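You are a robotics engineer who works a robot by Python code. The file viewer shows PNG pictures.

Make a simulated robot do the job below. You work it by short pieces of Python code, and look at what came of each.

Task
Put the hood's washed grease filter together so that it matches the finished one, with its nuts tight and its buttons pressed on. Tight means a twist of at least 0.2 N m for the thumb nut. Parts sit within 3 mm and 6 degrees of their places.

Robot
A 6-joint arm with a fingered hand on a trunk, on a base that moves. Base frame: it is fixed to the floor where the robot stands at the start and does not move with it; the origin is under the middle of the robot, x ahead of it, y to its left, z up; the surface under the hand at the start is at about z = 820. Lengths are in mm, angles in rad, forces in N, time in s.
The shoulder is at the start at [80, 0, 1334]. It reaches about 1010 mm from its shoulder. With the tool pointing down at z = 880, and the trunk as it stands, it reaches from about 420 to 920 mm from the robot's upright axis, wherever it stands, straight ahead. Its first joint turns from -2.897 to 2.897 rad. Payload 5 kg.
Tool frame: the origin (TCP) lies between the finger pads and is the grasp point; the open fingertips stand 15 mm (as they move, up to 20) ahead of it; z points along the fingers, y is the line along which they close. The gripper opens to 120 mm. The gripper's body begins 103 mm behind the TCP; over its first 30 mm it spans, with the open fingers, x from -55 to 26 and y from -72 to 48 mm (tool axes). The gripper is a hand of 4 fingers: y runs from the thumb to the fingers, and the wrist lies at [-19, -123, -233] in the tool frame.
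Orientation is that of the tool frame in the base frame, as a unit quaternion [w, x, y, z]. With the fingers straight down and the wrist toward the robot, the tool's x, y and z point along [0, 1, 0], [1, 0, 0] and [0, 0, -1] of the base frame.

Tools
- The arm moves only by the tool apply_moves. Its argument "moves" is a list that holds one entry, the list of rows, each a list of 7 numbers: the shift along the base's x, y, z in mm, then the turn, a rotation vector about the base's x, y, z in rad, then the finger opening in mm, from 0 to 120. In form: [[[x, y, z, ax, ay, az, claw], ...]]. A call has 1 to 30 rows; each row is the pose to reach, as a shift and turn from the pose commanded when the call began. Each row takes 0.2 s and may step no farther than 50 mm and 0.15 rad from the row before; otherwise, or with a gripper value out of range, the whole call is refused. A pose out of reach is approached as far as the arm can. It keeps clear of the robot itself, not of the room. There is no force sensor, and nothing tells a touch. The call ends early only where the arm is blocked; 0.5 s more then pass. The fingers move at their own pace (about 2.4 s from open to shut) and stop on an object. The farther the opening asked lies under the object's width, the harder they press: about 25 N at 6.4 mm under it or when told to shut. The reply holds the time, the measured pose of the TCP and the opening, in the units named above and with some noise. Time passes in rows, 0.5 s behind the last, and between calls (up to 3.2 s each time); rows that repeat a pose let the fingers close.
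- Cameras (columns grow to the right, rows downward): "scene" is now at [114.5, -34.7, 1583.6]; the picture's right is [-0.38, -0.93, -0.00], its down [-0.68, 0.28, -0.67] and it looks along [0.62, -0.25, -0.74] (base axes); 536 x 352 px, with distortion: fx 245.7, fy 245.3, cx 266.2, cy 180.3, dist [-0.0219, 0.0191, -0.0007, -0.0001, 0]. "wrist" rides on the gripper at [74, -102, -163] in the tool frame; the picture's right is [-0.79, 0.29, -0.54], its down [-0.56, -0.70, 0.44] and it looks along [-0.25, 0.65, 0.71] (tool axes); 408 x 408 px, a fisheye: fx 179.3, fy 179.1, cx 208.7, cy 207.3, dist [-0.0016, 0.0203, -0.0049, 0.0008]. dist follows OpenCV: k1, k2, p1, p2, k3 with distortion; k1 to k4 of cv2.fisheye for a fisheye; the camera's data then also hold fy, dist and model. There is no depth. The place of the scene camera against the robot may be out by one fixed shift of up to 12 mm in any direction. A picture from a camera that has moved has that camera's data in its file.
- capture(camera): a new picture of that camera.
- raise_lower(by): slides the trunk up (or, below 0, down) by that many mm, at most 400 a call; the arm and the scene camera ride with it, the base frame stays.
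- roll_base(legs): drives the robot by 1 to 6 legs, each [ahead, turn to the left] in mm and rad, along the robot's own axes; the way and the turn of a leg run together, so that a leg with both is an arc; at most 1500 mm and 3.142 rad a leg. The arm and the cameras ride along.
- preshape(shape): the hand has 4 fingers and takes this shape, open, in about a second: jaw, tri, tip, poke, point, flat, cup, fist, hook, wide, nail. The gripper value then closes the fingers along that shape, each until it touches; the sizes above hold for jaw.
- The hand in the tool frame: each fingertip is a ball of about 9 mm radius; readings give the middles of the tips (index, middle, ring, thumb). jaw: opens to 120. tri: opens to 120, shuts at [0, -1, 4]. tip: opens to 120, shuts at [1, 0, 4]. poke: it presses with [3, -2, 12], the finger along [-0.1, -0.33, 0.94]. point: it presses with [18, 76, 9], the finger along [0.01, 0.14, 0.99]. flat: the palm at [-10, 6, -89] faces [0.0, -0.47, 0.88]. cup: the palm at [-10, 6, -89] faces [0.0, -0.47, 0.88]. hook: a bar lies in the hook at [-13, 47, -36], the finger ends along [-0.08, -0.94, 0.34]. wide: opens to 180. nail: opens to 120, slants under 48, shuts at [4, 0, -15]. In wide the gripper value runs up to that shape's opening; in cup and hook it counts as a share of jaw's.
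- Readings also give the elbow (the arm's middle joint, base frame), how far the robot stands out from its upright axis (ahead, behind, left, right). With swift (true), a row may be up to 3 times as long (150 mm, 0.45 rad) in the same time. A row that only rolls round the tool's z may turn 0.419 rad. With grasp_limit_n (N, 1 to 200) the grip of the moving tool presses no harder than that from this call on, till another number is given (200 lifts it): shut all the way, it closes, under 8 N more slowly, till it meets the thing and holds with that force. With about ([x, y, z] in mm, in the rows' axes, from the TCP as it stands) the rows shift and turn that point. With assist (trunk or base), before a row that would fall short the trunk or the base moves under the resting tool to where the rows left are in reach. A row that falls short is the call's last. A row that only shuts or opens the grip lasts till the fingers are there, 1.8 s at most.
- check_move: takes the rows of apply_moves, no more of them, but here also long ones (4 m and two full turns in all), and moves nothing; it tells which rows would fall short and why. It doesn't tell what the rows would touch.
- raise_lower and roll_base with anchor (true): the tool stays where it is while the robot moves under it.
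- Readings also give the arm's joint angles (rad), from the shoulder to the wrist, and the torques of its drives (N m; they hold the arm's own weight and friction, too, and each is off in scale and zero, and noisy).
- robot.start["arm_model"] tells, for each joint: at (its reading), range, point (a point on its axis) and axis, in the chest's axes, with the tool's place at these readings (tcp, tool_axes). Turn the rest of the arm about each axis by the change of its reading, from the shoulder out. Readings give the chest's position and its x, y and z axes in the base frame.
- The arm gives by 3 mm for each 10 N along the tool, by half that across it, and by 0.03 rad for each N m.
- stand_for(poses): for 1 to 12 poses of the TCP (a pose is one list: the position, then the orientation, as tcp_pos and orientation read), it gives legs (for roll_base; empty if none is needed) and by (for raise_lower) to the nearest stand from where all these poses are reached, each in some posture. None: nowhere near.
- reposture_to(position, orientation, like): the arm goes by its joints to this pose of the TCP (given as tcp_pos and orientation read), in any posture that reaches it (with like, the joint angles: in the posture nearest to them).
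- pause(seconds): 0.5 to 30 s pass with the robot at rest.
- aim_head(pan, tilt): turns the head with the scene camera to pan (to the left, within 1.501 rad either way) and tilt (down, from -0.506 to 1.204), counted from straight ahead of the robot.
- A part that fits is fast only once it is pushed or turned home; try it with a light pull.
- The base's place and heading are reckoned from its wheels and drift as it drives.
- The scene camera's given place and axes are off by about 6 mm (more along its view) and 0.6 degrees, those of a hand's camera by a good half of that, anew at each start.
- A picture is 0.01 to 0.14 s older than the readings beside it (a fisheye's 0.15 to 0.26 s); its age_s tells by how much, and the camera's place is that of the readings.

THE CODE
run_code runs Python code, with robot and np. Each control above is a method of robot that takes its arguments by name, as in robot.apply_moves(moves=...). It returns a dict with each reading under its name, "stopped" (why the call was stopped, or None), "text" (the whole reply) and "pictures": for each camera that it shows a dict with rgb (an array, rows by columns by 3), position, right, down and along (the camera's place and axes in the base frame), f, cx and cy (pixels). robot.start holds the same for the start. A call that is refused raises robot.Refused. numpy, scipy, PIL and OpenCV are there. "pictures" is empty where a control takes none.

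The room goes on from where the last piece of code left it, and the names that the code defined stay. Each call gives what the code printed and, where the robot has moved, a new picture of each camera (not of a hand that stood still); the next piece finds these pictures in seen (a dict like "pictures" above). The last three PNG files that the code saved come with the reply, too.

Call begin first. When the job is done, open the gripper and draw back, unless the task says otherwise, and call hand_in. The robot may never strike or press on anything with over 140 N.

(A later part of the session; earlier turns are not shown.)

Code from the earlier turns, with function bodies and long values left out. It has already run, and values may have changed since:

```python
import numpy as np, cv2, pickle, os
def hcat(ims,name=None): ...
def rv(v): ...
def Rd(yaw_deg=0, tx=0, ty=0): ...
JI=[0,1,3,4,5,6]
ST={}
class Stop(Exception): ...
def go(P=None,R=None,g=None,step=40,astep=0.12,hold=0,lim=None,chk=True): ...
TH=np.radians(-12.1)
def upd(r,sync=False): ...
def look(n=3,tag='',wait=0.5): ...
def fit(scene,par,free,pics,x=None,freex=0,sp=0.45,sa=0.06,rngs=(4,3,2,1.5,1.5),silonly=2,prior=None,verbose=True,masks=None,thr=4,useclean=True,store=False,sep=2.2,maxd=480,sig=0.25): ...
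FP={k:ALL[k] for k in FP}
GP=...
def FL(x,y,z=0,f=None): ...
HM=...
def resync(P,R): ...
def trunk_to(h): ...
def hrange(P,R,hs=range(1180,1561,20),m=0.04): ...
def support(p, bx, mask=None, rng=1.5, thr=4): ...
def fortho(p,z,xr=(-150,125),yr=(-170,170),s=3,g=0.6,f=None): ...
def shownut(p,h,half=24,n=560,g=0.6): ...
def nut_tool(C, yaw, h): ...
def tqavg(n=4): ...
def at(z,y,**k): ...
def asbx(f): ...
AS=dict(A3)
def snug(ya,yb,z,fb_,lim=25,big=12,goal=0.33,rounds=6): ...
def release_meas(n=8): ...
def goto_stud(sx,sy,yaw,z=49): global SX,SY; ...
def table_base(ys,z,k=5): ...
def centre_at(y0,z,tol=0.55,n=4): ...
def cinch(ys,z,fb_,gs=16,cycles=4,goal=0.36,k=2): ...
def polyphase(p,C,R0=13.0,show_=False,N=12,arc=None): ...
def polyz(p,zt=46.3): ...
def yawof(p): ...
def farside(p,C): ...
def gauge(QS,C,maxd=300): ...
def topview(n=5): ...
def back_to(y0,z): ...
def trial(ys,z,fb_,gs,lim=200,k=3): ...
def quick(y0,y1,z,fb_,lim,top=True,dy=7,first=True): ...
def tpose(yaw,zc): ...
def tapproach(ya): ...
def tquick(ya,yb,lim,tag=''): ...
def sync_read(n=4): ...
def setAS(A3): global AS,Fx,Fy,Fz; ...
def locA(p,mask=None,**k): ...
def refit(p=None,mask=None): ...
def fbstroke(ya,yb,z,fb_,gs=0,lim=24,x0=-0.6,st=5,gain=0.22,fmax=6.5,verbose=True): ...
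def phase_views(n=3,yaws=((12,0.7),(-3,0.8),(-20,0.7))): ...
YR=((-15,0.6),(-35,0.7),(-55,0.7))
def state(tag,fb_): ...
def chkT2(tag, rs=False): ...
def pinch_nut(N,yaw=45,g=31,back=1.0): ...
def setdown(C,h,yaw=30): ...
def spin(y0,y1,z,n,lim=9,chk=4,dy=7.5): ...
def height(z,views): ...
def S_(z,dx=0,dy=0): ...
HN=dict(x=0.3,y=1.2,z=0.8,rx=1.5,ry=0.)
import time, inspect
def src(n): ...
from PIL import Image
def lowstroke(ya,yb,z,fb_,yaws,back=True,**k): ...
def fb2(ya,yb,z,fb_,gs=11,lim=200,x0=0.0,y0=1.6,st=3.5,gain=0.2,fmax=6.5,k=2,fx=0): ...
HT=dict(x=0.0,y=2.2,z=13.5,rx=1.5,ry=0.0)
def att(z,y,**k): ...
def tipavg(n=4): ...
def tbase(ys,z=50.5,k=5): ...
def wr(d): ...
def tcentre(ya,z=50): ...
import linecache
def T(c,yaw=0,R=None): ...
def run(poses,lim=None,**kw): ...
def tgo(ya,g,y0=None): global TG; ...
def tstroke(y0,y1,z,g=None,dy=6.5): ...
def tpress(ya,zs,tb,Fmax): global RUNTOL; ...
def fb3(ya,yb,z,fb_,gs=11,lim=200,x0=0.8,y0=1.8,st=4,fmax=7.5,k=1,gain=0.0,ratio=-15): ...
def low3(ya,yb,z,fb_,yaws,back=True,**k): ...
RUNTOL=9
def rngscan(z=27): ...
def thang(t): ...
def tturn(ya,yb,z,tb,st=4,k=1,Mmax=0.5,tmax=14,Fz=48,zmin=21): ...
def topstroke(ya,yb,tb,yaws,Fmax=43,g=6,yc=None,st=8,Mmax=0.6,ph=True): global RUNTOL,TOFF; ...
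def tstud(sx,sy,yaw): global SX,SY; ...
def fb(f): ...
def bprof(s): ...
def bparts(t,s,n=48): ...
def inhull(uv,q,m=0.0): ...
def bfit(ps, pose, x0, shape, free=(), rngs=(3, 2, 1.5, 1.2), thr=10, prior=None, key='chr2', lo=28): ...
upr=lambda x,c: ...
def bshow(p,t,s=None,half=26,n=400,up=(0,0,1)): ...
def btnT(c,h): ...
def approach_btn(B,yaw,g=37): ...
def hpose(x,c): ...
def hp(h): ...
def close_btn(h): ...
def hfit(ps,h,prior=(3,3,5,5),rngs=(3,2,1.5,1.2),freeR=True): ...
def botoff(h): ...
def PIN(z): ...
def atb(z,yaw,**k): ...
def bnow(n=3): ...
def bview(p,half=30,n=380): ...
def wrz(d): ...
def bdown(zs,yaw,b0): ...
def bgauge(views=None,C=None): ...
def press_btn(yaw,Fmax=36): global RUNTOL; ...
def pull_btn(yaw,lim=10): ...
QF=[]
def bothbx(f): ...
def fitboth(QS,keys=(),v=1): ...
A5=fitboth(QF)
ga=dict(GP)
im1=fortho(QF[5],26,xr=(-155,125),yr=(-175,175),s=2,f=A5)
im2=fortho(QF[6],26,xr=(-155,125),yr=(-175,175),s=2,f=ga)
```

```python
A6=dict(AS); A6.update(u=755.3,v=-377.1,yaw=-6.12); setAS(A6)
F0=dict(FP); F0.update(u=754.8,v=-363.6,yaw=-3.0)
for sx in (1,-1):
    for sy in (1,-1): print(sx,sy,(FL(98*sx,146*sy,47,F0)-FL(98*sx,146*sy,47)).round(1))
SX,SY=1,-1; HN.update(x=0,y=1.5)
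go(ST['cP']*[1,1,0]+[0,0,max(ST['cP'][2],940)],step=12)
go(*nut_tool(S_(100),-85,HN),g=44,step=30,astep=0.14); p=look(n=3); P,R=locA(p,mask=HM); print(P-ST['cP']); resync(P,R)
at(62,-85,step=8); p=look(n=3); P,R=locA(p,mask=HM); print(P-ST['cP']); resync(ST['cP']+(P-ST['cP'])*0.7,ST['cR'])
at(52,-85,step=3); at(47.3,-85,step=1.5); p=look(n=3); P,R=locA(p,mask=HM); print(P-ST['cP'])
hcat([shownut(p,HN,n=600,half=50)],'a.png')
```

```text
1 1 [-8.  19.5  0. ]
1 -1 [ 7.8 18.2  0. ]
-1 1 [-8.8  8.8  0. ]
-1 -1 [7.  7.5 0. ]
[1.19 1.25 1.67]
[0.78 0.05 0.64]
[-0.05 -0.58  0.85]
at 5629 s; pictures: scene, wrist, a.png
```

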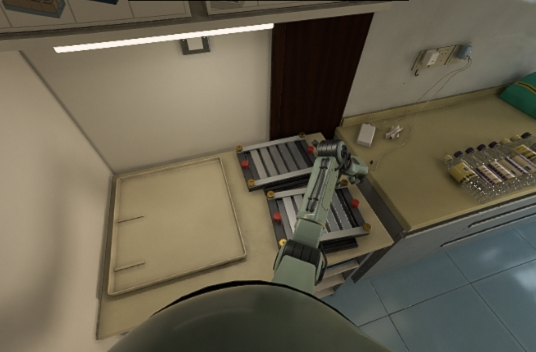

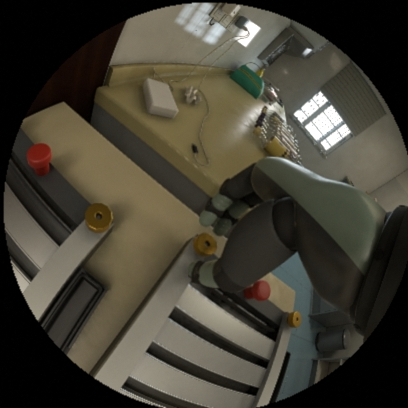

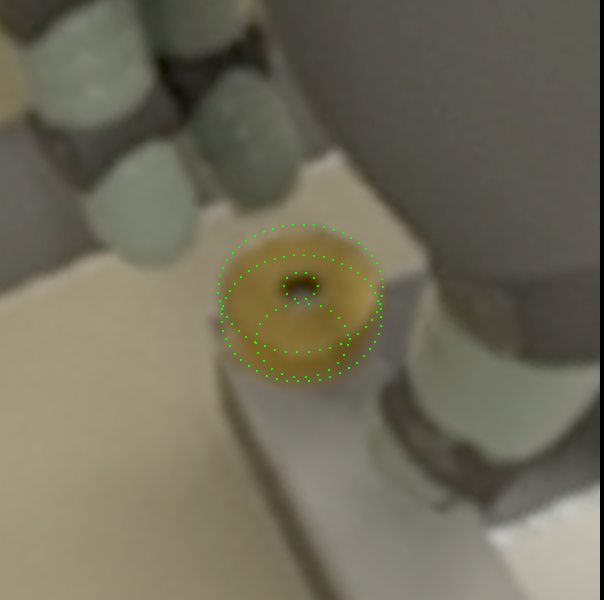

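```python
def track(n=2):
    p=look(n=n); A=dict(AS); A.update(gu=GP['u'],gv=GP['v'],gyaw=GP['yaw'])
    A=fit(bothbx,A,['u','v','yaw'],[p],rngs=(4,3,2,1.5,1.2),silonly=0,masks=[HM],thr=5,sep=1.5,store=True,verbose=False,sp=1.0,sa=0.15)[0]
    B=dict(AS); B.update({k:A[k] for k in ('u','v','yaw')}); setAS(B); return p,support(p,asbx(AS),HM,rng=1.2,thr=5)
def nudge(first,maxn=14,tol=0.8,Fmax=24):
    global RUNTOL
    RUNTOL=18; b0=tqavg(3)[JI]; p,su=track(); print('start',[round(AS[k],2) for k in ('u','v','yaw')],su)
    go(ST['cP']+first,step=3)
    for i in range(maxn):
        p,su=track(); d=(FL(98*SX,146*SY,47,F0)-FL(98*SX,146*SY,47))*[1,1,0]; F=ST['R']@wrz(ST['tq'][JI]-b0)
        print(i,[round(AS[k],2) for k in ('u','v','yaw')],'su %.2f'%su,'left',d[:2].round(1),'F',F.round(0),ST['tips'][[0,1],1].round(0))
        L=np.linalg.norm(d)
        if L<tol or np.linalg.norm(F)>Fmax or su<0.5 or d@first<0: break
        go(ST['cP']+d/L*min(3,0.85*L),step=1.5)
    RUNTOL=9; return p
p=nudge(-ST['cR'][:,1]*[1,1,0]*11.5)
hcat([shownut(p,HN,n=600,half=50)],'a.png')
```

```text
start [np.float64(755.68), np.float64(-376.94), np.float64(-6.13)] 0.8536895674300254
0 [np.float64(755.67), np.float64(-376.78), np.float64(-6.15)] su 0.84 left [ 7.5 17.9] F [-0. -0.  0.] [31. 30.]
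1 [np.float64(755.71), np.float64(-376.76), np.float64(-6.17)] su 0.84 left [ 7.6 17.9] F [ 1.  2. -1.] [31. 32.]
2 [np.float64(755.69), np.float64(-376.61), np.float64(-6.16)] su 0.85 left [ 7.6 17.7] F [ 2.  6. -0.] [32. 33.]
3 [np.float64(755.7), np.float64(-376.55), np.float64(-6.17)] su 0.83 left [ 7.6 17.7] F [ 4. 10. -0.] [32. 33.]
4 [np.float64(756.28), np.float64(-374.9), np.float64(-5.62)] su 0.84 left [ 5.5 15.3] F [3. 9. 0.] [30. 31.]
5 [np.float64(756.3), np.float64(-374.87), np.float64(-5.61)] su 0.84 left [ 5.5 15.2] F [ 4. 10.  0.] [31. 33.]
6 [np.float64(756.59), np.float64(-374.13), np.float64(-5.4)] su 0.83 left [ 4.6 14.2] F [ 5. 10.  0.] [32. 33.]
7 [np.float64(757.39), np.float64(-371.95), np.float64(-4.77)] su 0.83 left [ 2.1 11.1] F [ 2. 11.  1.] [31. 32.]
8 [np.float64(758.58), np.float64(-369.21), np.float64(-3.97)] su 0.82 left [-1.2  7.1] F [ 8.  5. -1.] [36. 22.]
9 [np.float64(759.54), np.float64(-368.59), np.float64(-3.44)] su 0.82 left [-3.6  5.7] F [-3. 12.  2.] [34. 39.]
10 [np.float64(758.51), np.float64(-365.43), np.float64(-3.18)] su 0.83 left [-3.2  2.1] F [-6. 13.  1.] [30. 30.]
11 [np.float64(756.71), np.float64(-361.73), np.float64(-3.02)] su 0.85 left [-1.8 -1.8] F [-7. 11.  1.] [31. 30.]
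at 5648 s; pictures: scene, wrist, a.png
```

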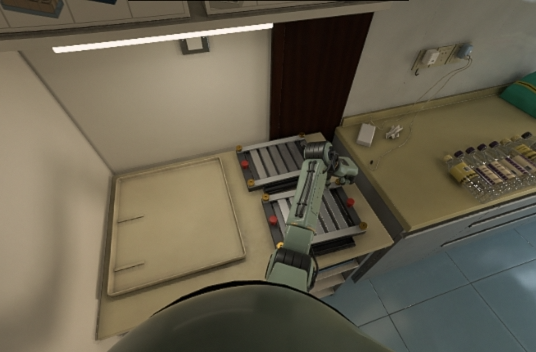

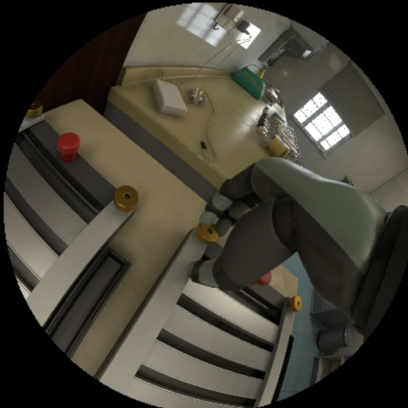

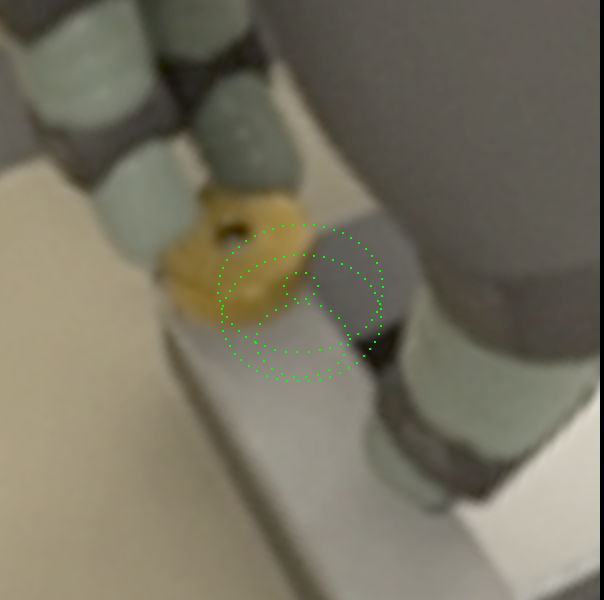

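```python
RUNTOL=18; go(*nut_tool(S_(47.3),-85,HN),step=2); RUNTOL=9
at(60,-85,step=4); at(115,-85,step=12)
QF=[]
for P,R in [(FL(60,-120,120),Rd(-70)),(FL(100,-170,115),Rd(-10,-10)),(FL(90,60,115),Rd(-3)),(FL(-40,-20,120),Rd(-80)),(FL(-60,-150,115),Rd(-20)),(FL(-20,-70,190),Rd(0,-10)),(FL(200,60,130),Rd(-10,-15)),(FL(200,-100,130),Rd(-10,-15))]:
    try: go(P,R,step=35,astep=0.14,g=34)
    except Stop: print('skip'); continue
    QF.append(look())
A5=fitboth(QF)
print('relative to start:',A5['u']-(A5['gu']-GP['u'])-754.8,A5['v']-(A5['gv']-GP['v'])+363.6,A5['yaw']-(A5['gyaw']-GP['yaw'])+3.0)
B=dict(AS); B.update({k:A5[k] for k in ('u','v','yaw')}); setAS(B)
A7=fitboth(QF,keys=[f'cy{k}' for k in range(5)]+[f'cz{k}' for k in range(5)]+['bxf','bwf','bxn','bwn','bzf','bzn'])
```

```text
u=756.71(0.17) v=-362.13(0.17) yaw=-2.97(0.03) gu=1042.42(0.17) gv=-334.85(0.18) gyaw=-0.28(0.03)
D rms [0.36 0.3  0.4  0.04 0.03 0.04] med 0.12404690841016956
relative to start: 1.3988481206042707 1.5180983154287446 0.07186258130594947
u=756.54(0.20) v=-362.26(0.17) yaw=-2.99(0.03) gu=1042.47(0.18) gv=-334.85(0.19) gyaw=-0.26(0.03) cy0=88.33(0.06) cy1=44.08(0.06) cy2=-0.70(0.07) cy3=-44.17(0.08) cy4=-88.81(0.09) cz0=23.87(0.19) cz1=23.83(0.17) cz2=23.74(0.17) cz3=23.59(0.18) cz4=23.44(0.20) bxf=98.68(0.18) bwf=0.10(0.03) bxn=-98.23(0.11) bwn=-0.39(0.05) bzf=31.97(0.18) bzn=31.57(0.25)
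D rms [0.46 0.28 0.47 0.03 0.02 0.03] med 0.11134747780883242
at 5673 s; pictures: scene, wrist
```

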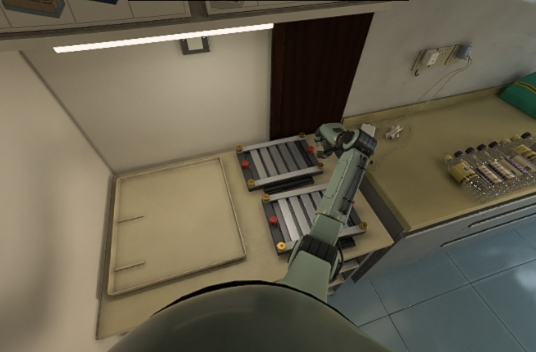

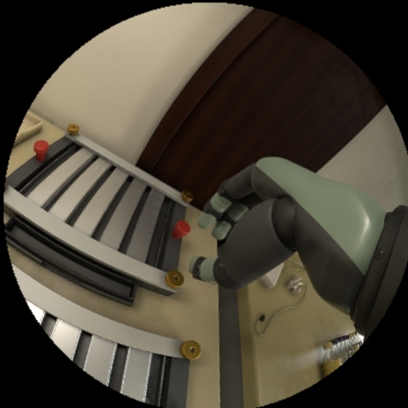

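```python
SX,SY=1,-1
go(FL(98,-146,110),Rd(-15,-1.5),step=30); ph=phase_views(yaws=YR); ph=phase_views(yaws=YR)
ga=dict(GP); ga.update(u=A5['gu'],v=A5['gv'],yaw=A5['gyaw'])
def pairview(off,yw,tx=0):
    out=[]
    for f in (AS,ga):
        R=Rd(yw+f['yaw'],tx); go(FL(*off,f),R,step=35,astep=0.14); p=look(n=4); A=dict(AS); A.update(gu=ga['u'],gv=ga['v'],gyaw=ga['yaw'])
        fit(bothbx,A,[],[p],rngs=(4,3,2,1.5,1.2),silonly=0,masks=[HM],thr=5,sep=1.5,store=True,verbose=False); out.append(p)
    return out
go(FL(0,-50,170),Rd(0,-1.5),step=30)
for off,yw in [((20,-75,150),0),((-70,-75,100),0)]:
    for f in (AS,ga): print(off,hrange(FL(*off,f),Rd(yw)))
```

```text
Traceback (most recent call last):
  File "code313", line 2, in <module>
    go(FL(98,-146,110),Rd(-15,-1.5),step=30); ph=phase_views(yaws=YR); ph=phase_views(yaws=YR)
    ~~^^^^^^^^^^^^^^^^^^^^^^^^^^^^^^^^^^^^^^
ValueError: matmul: Input operand 0 does not have enough dimensions (has 0, gufunc core with signature (n?,k),(k,m?)->(n?,m?) requires 1)
at 5673 s; pictures: none, as the robot has not moved
```

```python
print(np.degrees(TH)); B=rv([0,0,np.radians(-12.1)])
upd(robot.pause(seconds=0.5)); print(ST['P']-ST['cP'])
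import ast,dis,types
assigned=set()
for k,v in list(linecache.cache.items()):
    if k.startswith('code') and int(k[4:])>=231:
        try: tr=ast.parse(''.join(v[2]))
        except Exception: continue
        def walk(n):
            for c in ast.iter_child_nodes(n):
                if isinstance(c,(ast.FunctionDef,ast.Lambda,ast.ListComp,ast.DictComp,ast.GeneratorExp)):
                    if isinstance(c,ast.FunctionDef): assigned.add(c.name)
                    continue
                if isinstance(c,ast.Name) and isinstance(c.ctx,ast.Store): assigned.add(c.id)
                walk(c)
        walk(tr)
def gl(code):
    s_={i.argval for i in dis.get_instructions(code) if i.opname=='LOAD_GLOBAL'}
    for c in code.co_consts:
        if isinstance(c,types.CodeType): s_|=gl(c)
    return s_
for nm_,f_ in list(globals().items()):
    if isinstance(f_,types.FunctionType) and f_.__code__.co_filename.startswith('code') and int(f_.__code__.co_filename[4:])<231:
        hit=gl(f_.__code__)&assigned-{'T','B','run','fb','HN','SX','SY'}
        if hit: print(nm_,hit)
```

```text
-12.1
[ 1.14 -1.26  0.2 ]
hb {'c'}
ballto {'off'}
state {'ims'}
tquick {'tcentre', 'tturn'}
at 5674 s; pictures: scene, wrist
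```

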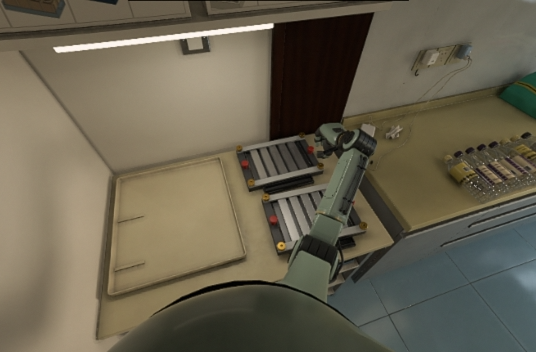

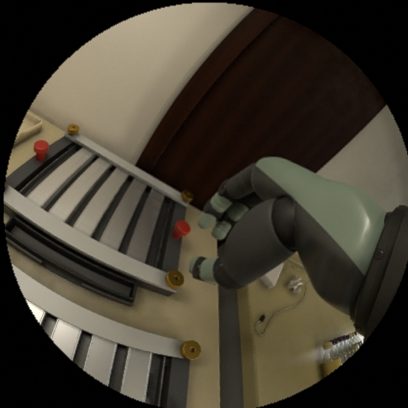

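```python
SX,SY=1,-1
go(FL(98,-146,110),Rd(-15,-1.5),step=30); ph=phase_views(yaws=YR); ph=phase_views(yaws=YR)
ga=dict(GP); ga.update(u=A5['gu'],v=A5['gv'],yaw=A5['gyaw'])
def pairview(off,yw,tx=0):
    out=[]
    for f in (AS,ga):
        go(FL(*off,f),Rd(yw+f['yaw'],tx),step=35,astep=0.14); p=look(n=4); A=dict(AS); A.update(gu=ga['u'],gv=ga['v'],gyaw=ga['yaw'])
        fit(bothbx,A,[],[p],rngs=(4,3,2,1.5,1.2),silonly=0,masks=[HM],thr=5,sep=1.5,store=True,verbose=False); out.append(p)
    return out
go(FL(0,-50,170),Rd(0,-1.5),step=30)
for o_,yw in [((-20,-75,130),0),((-70,-75,100),0),((0,-60,110),0)]:
    for f in (AS,ga): print(o_,hrange(FL(*o_,f),Rd(yw)))
```

```text
phase 25.4 (0.04) [28.2, 2.8, 21.9]
   phase 29.1 (0.07) [4.5, 28.3, 27.8]
(-20, -75, 130) (1300, 1560)
(-20, -75, 130) (1180, 1500)
(-70, -75, 100) (1300, 1560)
(-70, -75, 100) (1180, 1560)
(0, -60, 110) (1280, 1560)
(0, -60, 110) (1180, 1480)
at 5688 s; pictures: scene, wrist
```

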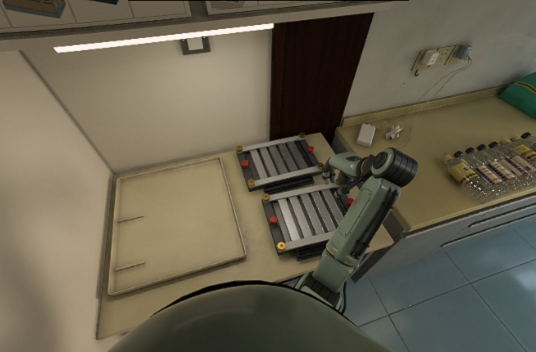

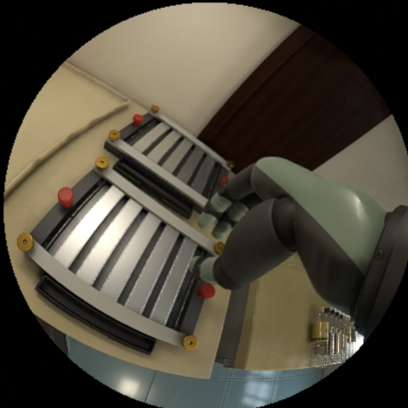

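```python
pa=pairview((-20,-95,125),0); pb=pairview((-60,-170,110),0)
ga2=dict(AS); ga2.update(u=ga['u'],v=ga['v'],yaw=ga['yaw'],z0=GP['z0'])
hcat([fortho(pa[0],24,xr=(-160,135),yr=(-180,180),s=2.2,f=AS),fortho(pa[1],24,xr=(-160,135),yr=(-180,180),s=2.2,f=ga2)],'a.png')
hcat([fortho(pb[0],24,xr=(-160,135),yr=(-180,180),s=2.2,f=AS),fortho(pb[1],24,xr=(-160,135),yr=(-180,180),s=2.2,f=ga2)],'b.png')
```

```text
at 5698 s; pictures: scene, wrist, a.png, b.png
```

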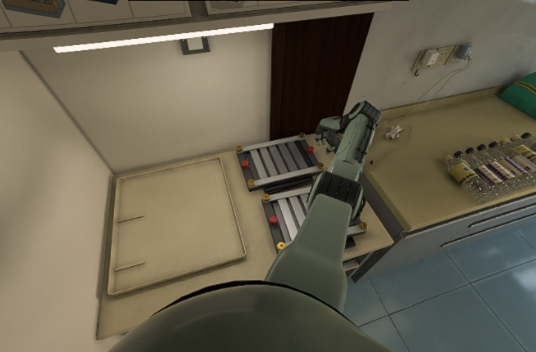

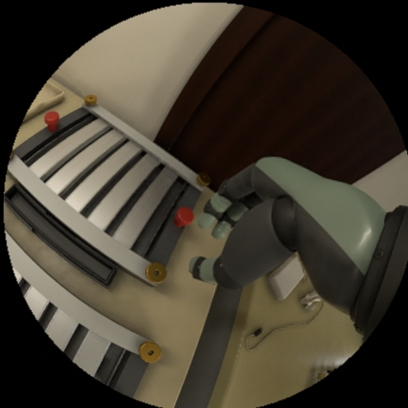

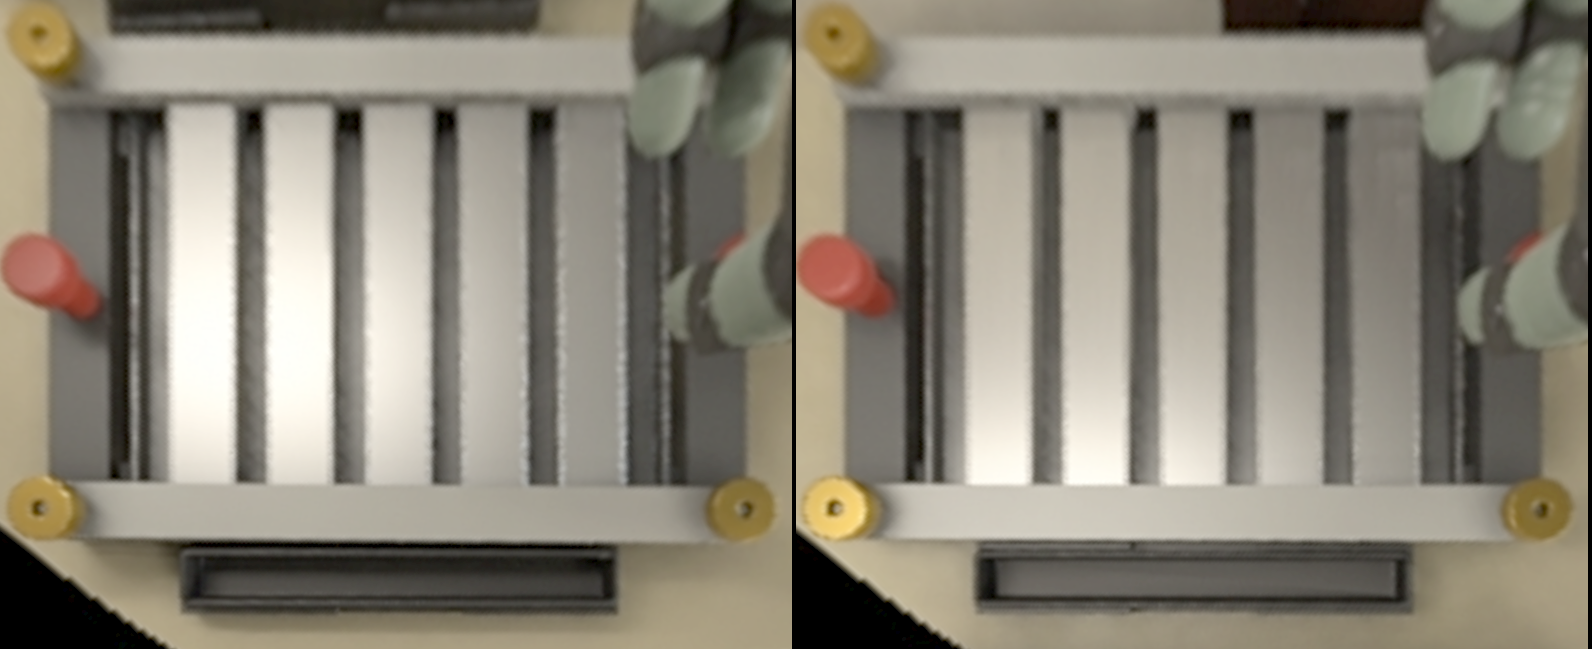

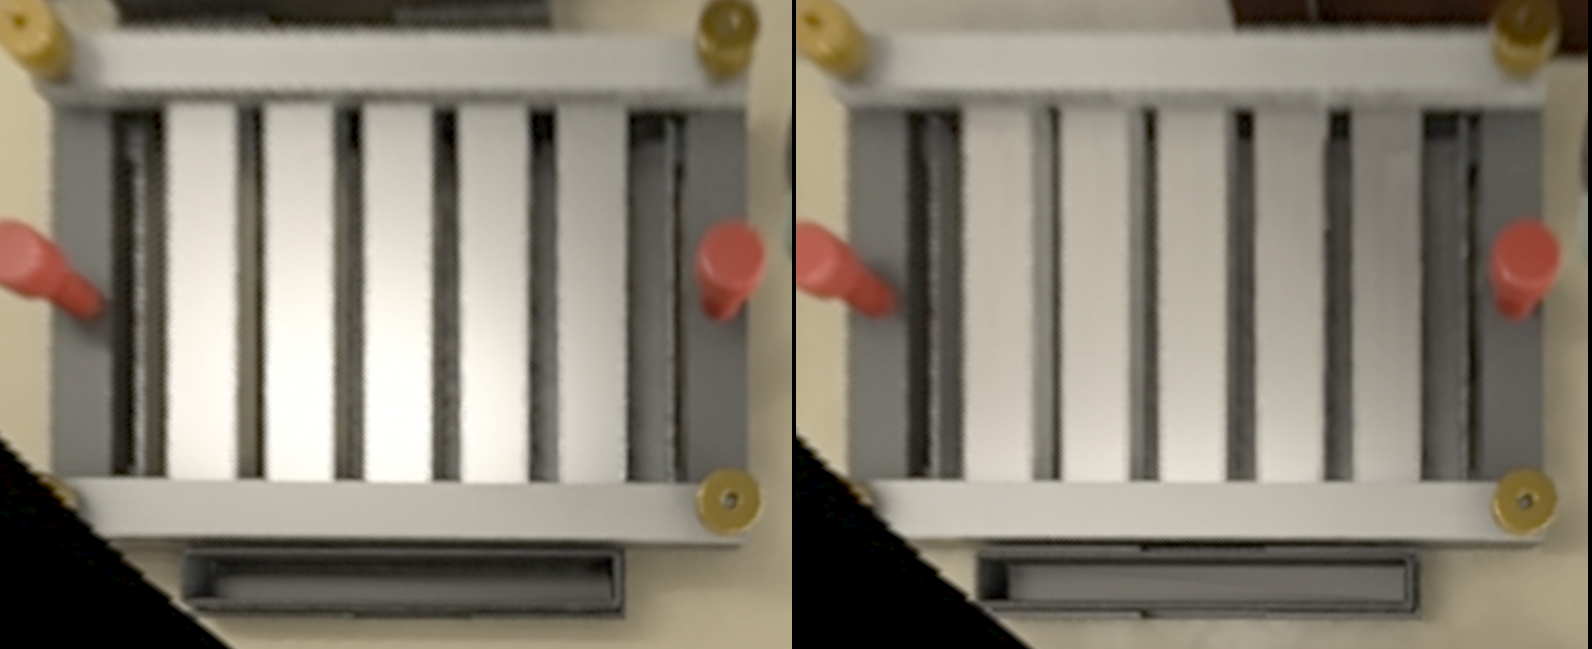

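```python
pc=pairview((-50,-70,95),0)
hcat([fortho(pc[0],22,xr=(-165,-85),yr=(-125,125),s=3.1,f=AS,g=0.45),fortho(pc[1],22,xr=(-165,-85),yr=(-125,125),s=3.1,f=ga2,g=0.45)],'a.png')
pd_=pairview((-110,-60,100),5)
hcat([fortho(pd_[0],22,xr=(-165,-85),yr=(-125,125),s=3.1,f=AS,g=0.45),fortho(pd_[1],22,xr=(-165,-85),yr=(-125,125),s=3.1,f=ga2,g=0.45)],'b.png')
```

```text
at 5709 s; pictures: scene, wrist, a.png, b.png
```

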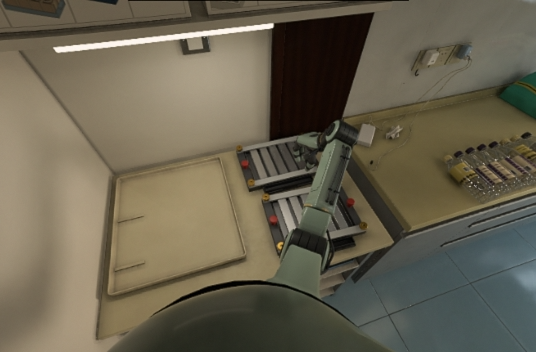

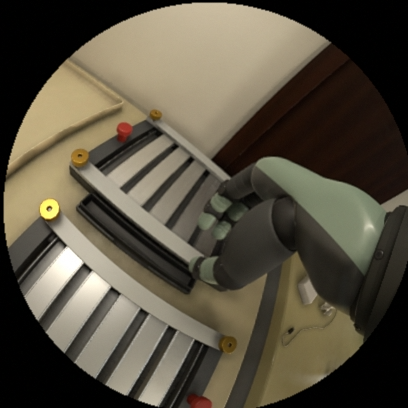

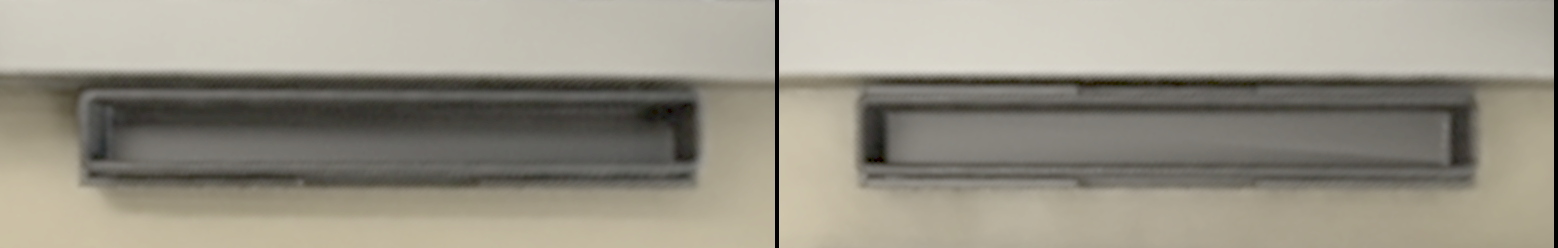

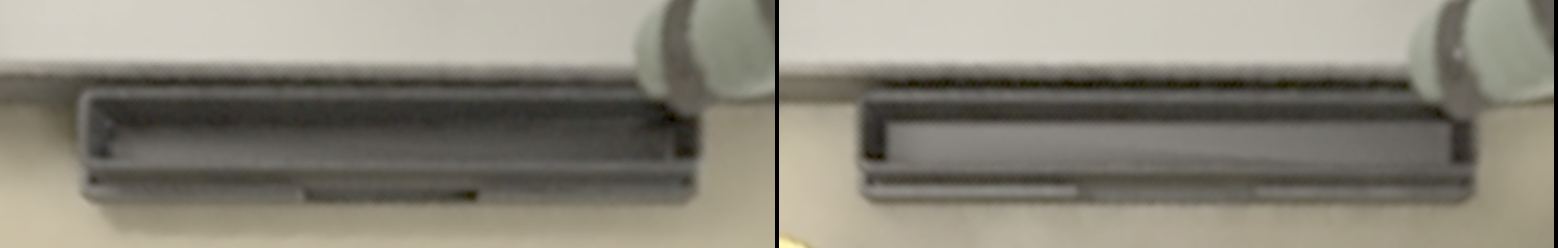

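```python
go(FL(60,-60,125),Rd(-10,-1.5),step=30); trunk_to(1400)
HT.update(x=0,y=1.2,z=13.2,rx=3.0,ry=1.5)
tstud(1,-1,-15)
tgo(-5,6); tbFR=tbase([5,-7,-19,-31,-43,-55,-65],z=51.5)
im,ph=topstroke(5,-65,tbFR,YR,yc=-10); hcat([im],'a.png')
```

```text
arrive [-1.12 -0.22  1.05]
baseline rms [0.11 0.04 0.03 0.01 0.01 0.01]
  z 25 [-4.  4. 38.] -0.04 [ 11.  12.   5. -11.  11.   4.   0. -12.   3.] [ 0.5  0.6 21.7]
press [-4.2  3.5 37.6] M0 0.06 z 25
   -3 0.16 [-3.  3. 39.] [ 11.  12.   5. -12.  12.   5.  -2. -13.   3.] turn 1 r 14
   -11 0.12 [ 4.  3. 38.] [ 11.  11.   5. -11.  18.   8.   0. -12.   3.] turn -3 r 13
stop
   phase 28.0 (0.05) [27.1, 1.7, 26.0]
{'u': 756.71, 'v': -362.13, 'yaw': -2.97}
at 5782 s; pictures: scene, wrist, a.png
```

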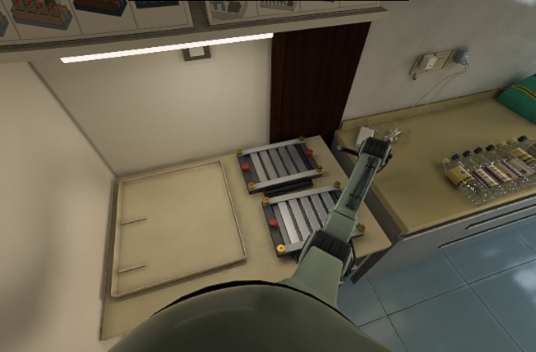

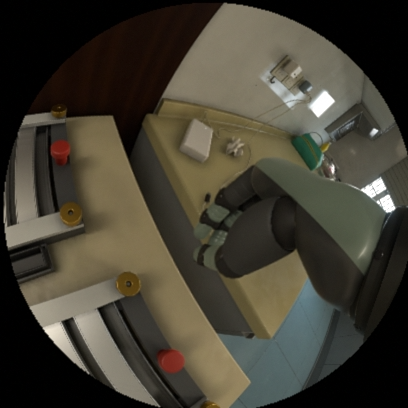

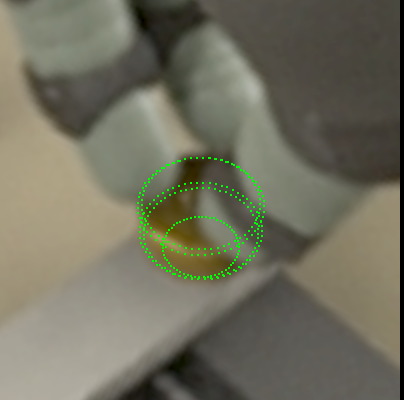

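```python
HT.update(ry=2.2,rx=3.5)
im,ph=topstroke(5,-60,tbFR,YR,yc=-10,g=4); hcat([im],'a.png')
```

```text
z 25 [-4.  7. 36.] -0.15 [ 11.  11.   5. -13.   7.   3.   0.  -9.   2.] [-1.3  0.5 20.7]
press [-3.5  9.1 37.5] M0 -0.14 z 25
   -3 -0.01 [-5.  9. 37.] [ 12.  11.   4. -10.   6.   2.  -2.  -8.   2.] turn 0 r 12
   -11 0.14 [-6. 11. 39.] [ 12.  10.   4. -10.   6.   2.  -4.  -8.   0.] turn 3 r 13
   -19 0.21 [-4. 13. 40.] [ 12.  10.   4. -10.   6.   2.  -6.  -8.  -0.] turn -2 r 13
   -27 0.20 [-2. 11. 40.] [ 12.  10.   4. -11.   6.   1.  -7.  -8.   1.] turn 5 r 13
   -35 0.35 [ 0.  9. 39.] [ 12.   9.   3. -11.   6.   1.  -9.  -8.   1.] turn 3 r 12
   -43 0.38 [ 1.  7. 36.] [ 12.   9.   3. -11.   6.   1.  -9.  -8.   1.] turn -3 r 12
   -51 0.49 [ 3.  3. 35.] [ 11.   9.   3. -10.   7.   1.  -9.  -8.  -0.] turn -3 r 11
   -59 0.40 [ 3. -0. 36.] [ 12.   8.   3. -10.   7.   1. -12.  -8.   0.] turn 1 r 14
   -60 0.35 [ 3. -2. 37.] [ 12.   8.   3. -12.   7.   1. -12.  -8.   0.] turn -3 r 13
   phase 0.4 (0.05) [25.9, 3.7, 28.1]
{'u': 756.71, 'v': -362.13, 'yaw': -2.97}
at 5828 s; pictures: scene, wrist, a.png
```

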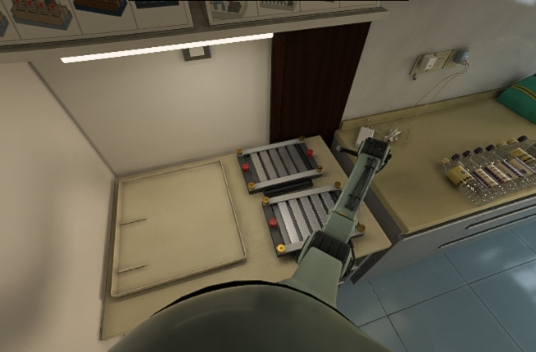

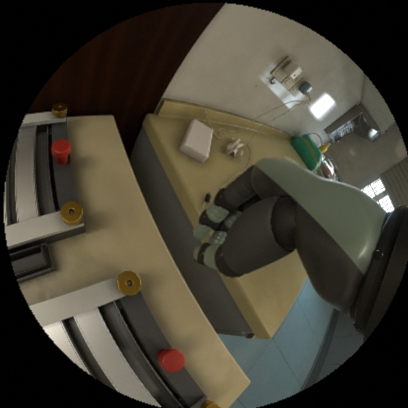

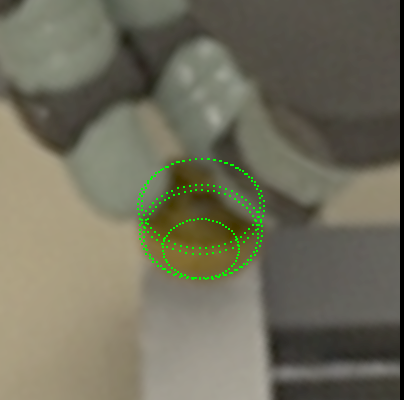

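```python
go(ST['cP']*[1,1,0]+[0,0,960],step=15)
go(FL(-20,-70,190),Rd(0,-5),g=34,step=35,astep=0.14); pz=look(n=4)
A8=fitboth([pz]+[],v=0); print({k:round(float(A8[k]),1) for k in ('u','v','yaw','gu','gv','gyaw')})
Image.fromarray(pz['rgb']).resize((900,900),Image.LANCZOS).save('a.png')
trunk_to(1480)
Pf=np.array([700,-60,1080.]); print(hrange(Pf,Rd(15,0)))
go(Pf,Rd(15,0),step=35); go(g=110,lim=200,hold=4); upd(robot.pause(seconds=3))
s_=robot.capture(camera='scene')['pictures']['scene']['rgb']; Image.fromarray(s_[110:330,90:420]).resize((1320,880),Image.LANCZOS).save('b.png')
print(ST['P'],ST['gap'],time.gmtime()[3:5])
```

```text
{'u': 756.7, 'v': -361.8, 'yaw': -3.0, 'gu': 1042.6, 'gv': -334.0, 'gyaw': -0.3}
(1520, 1560)
[ 700.87  -59.61 1080.8 ] 110.5 (6, 18)
at 5842 s; pictures: scene, wrist, a.png, b.png
```

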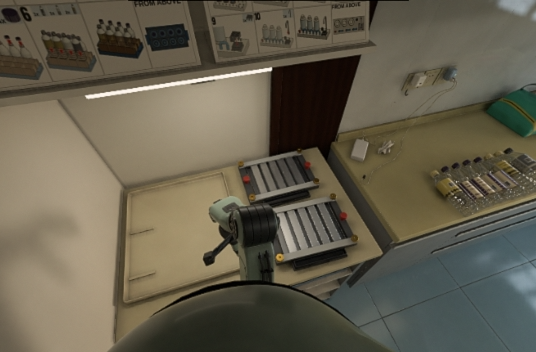

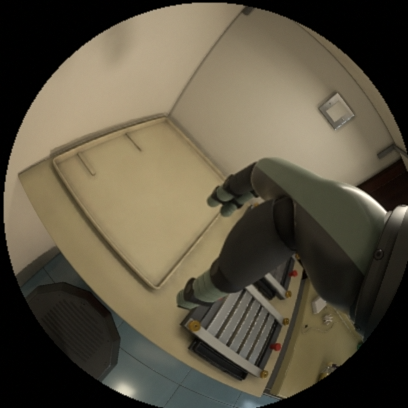

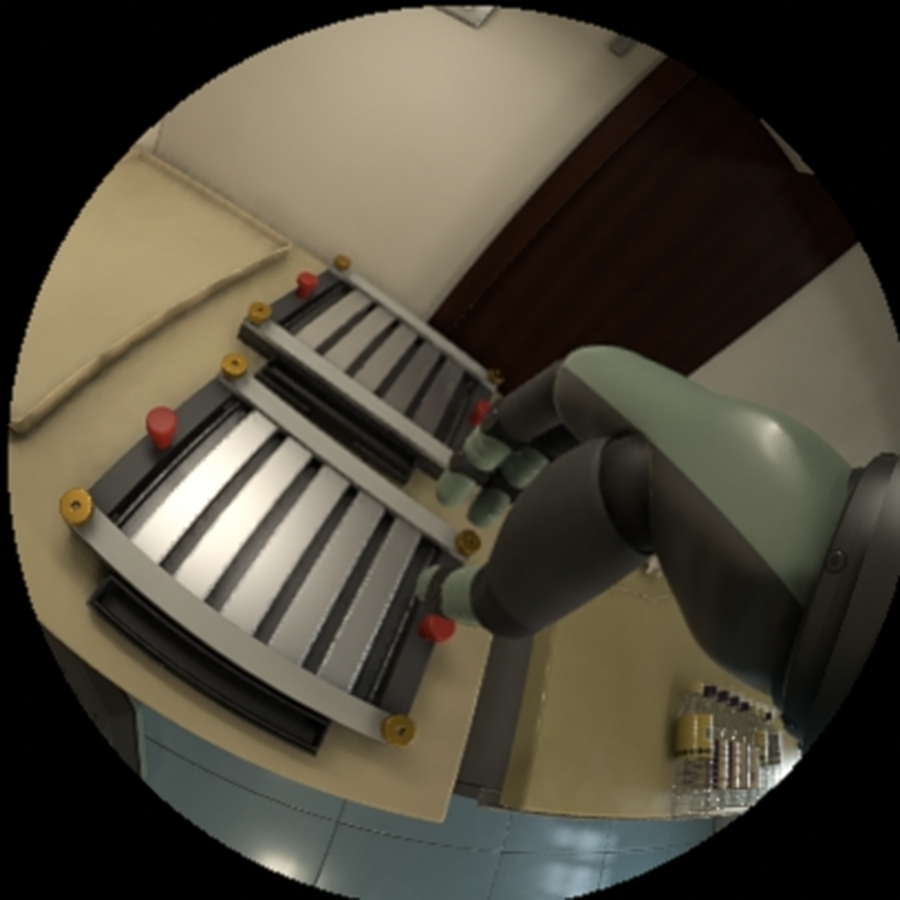

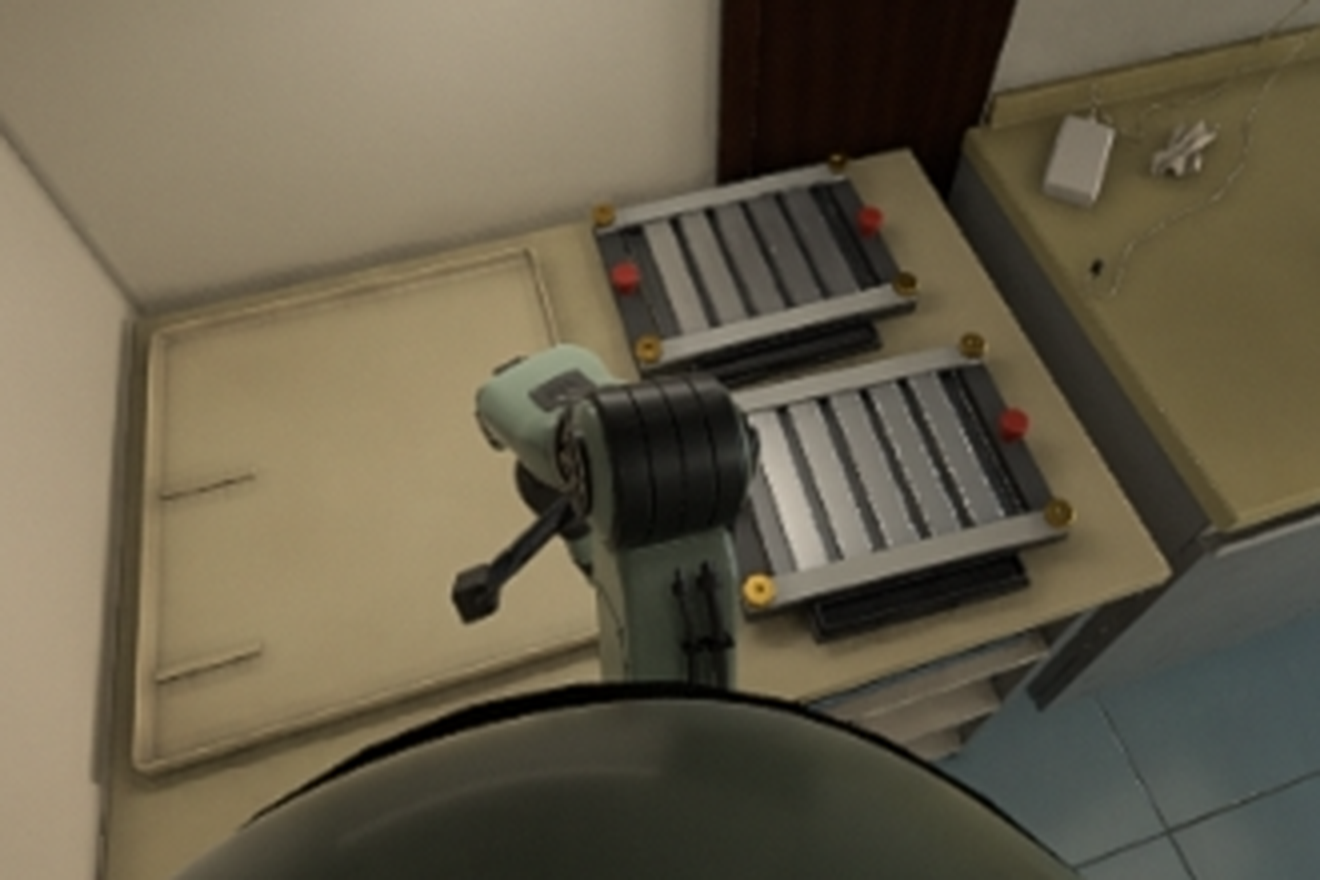

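Request:
hand_in()

```text
Handed in.
```

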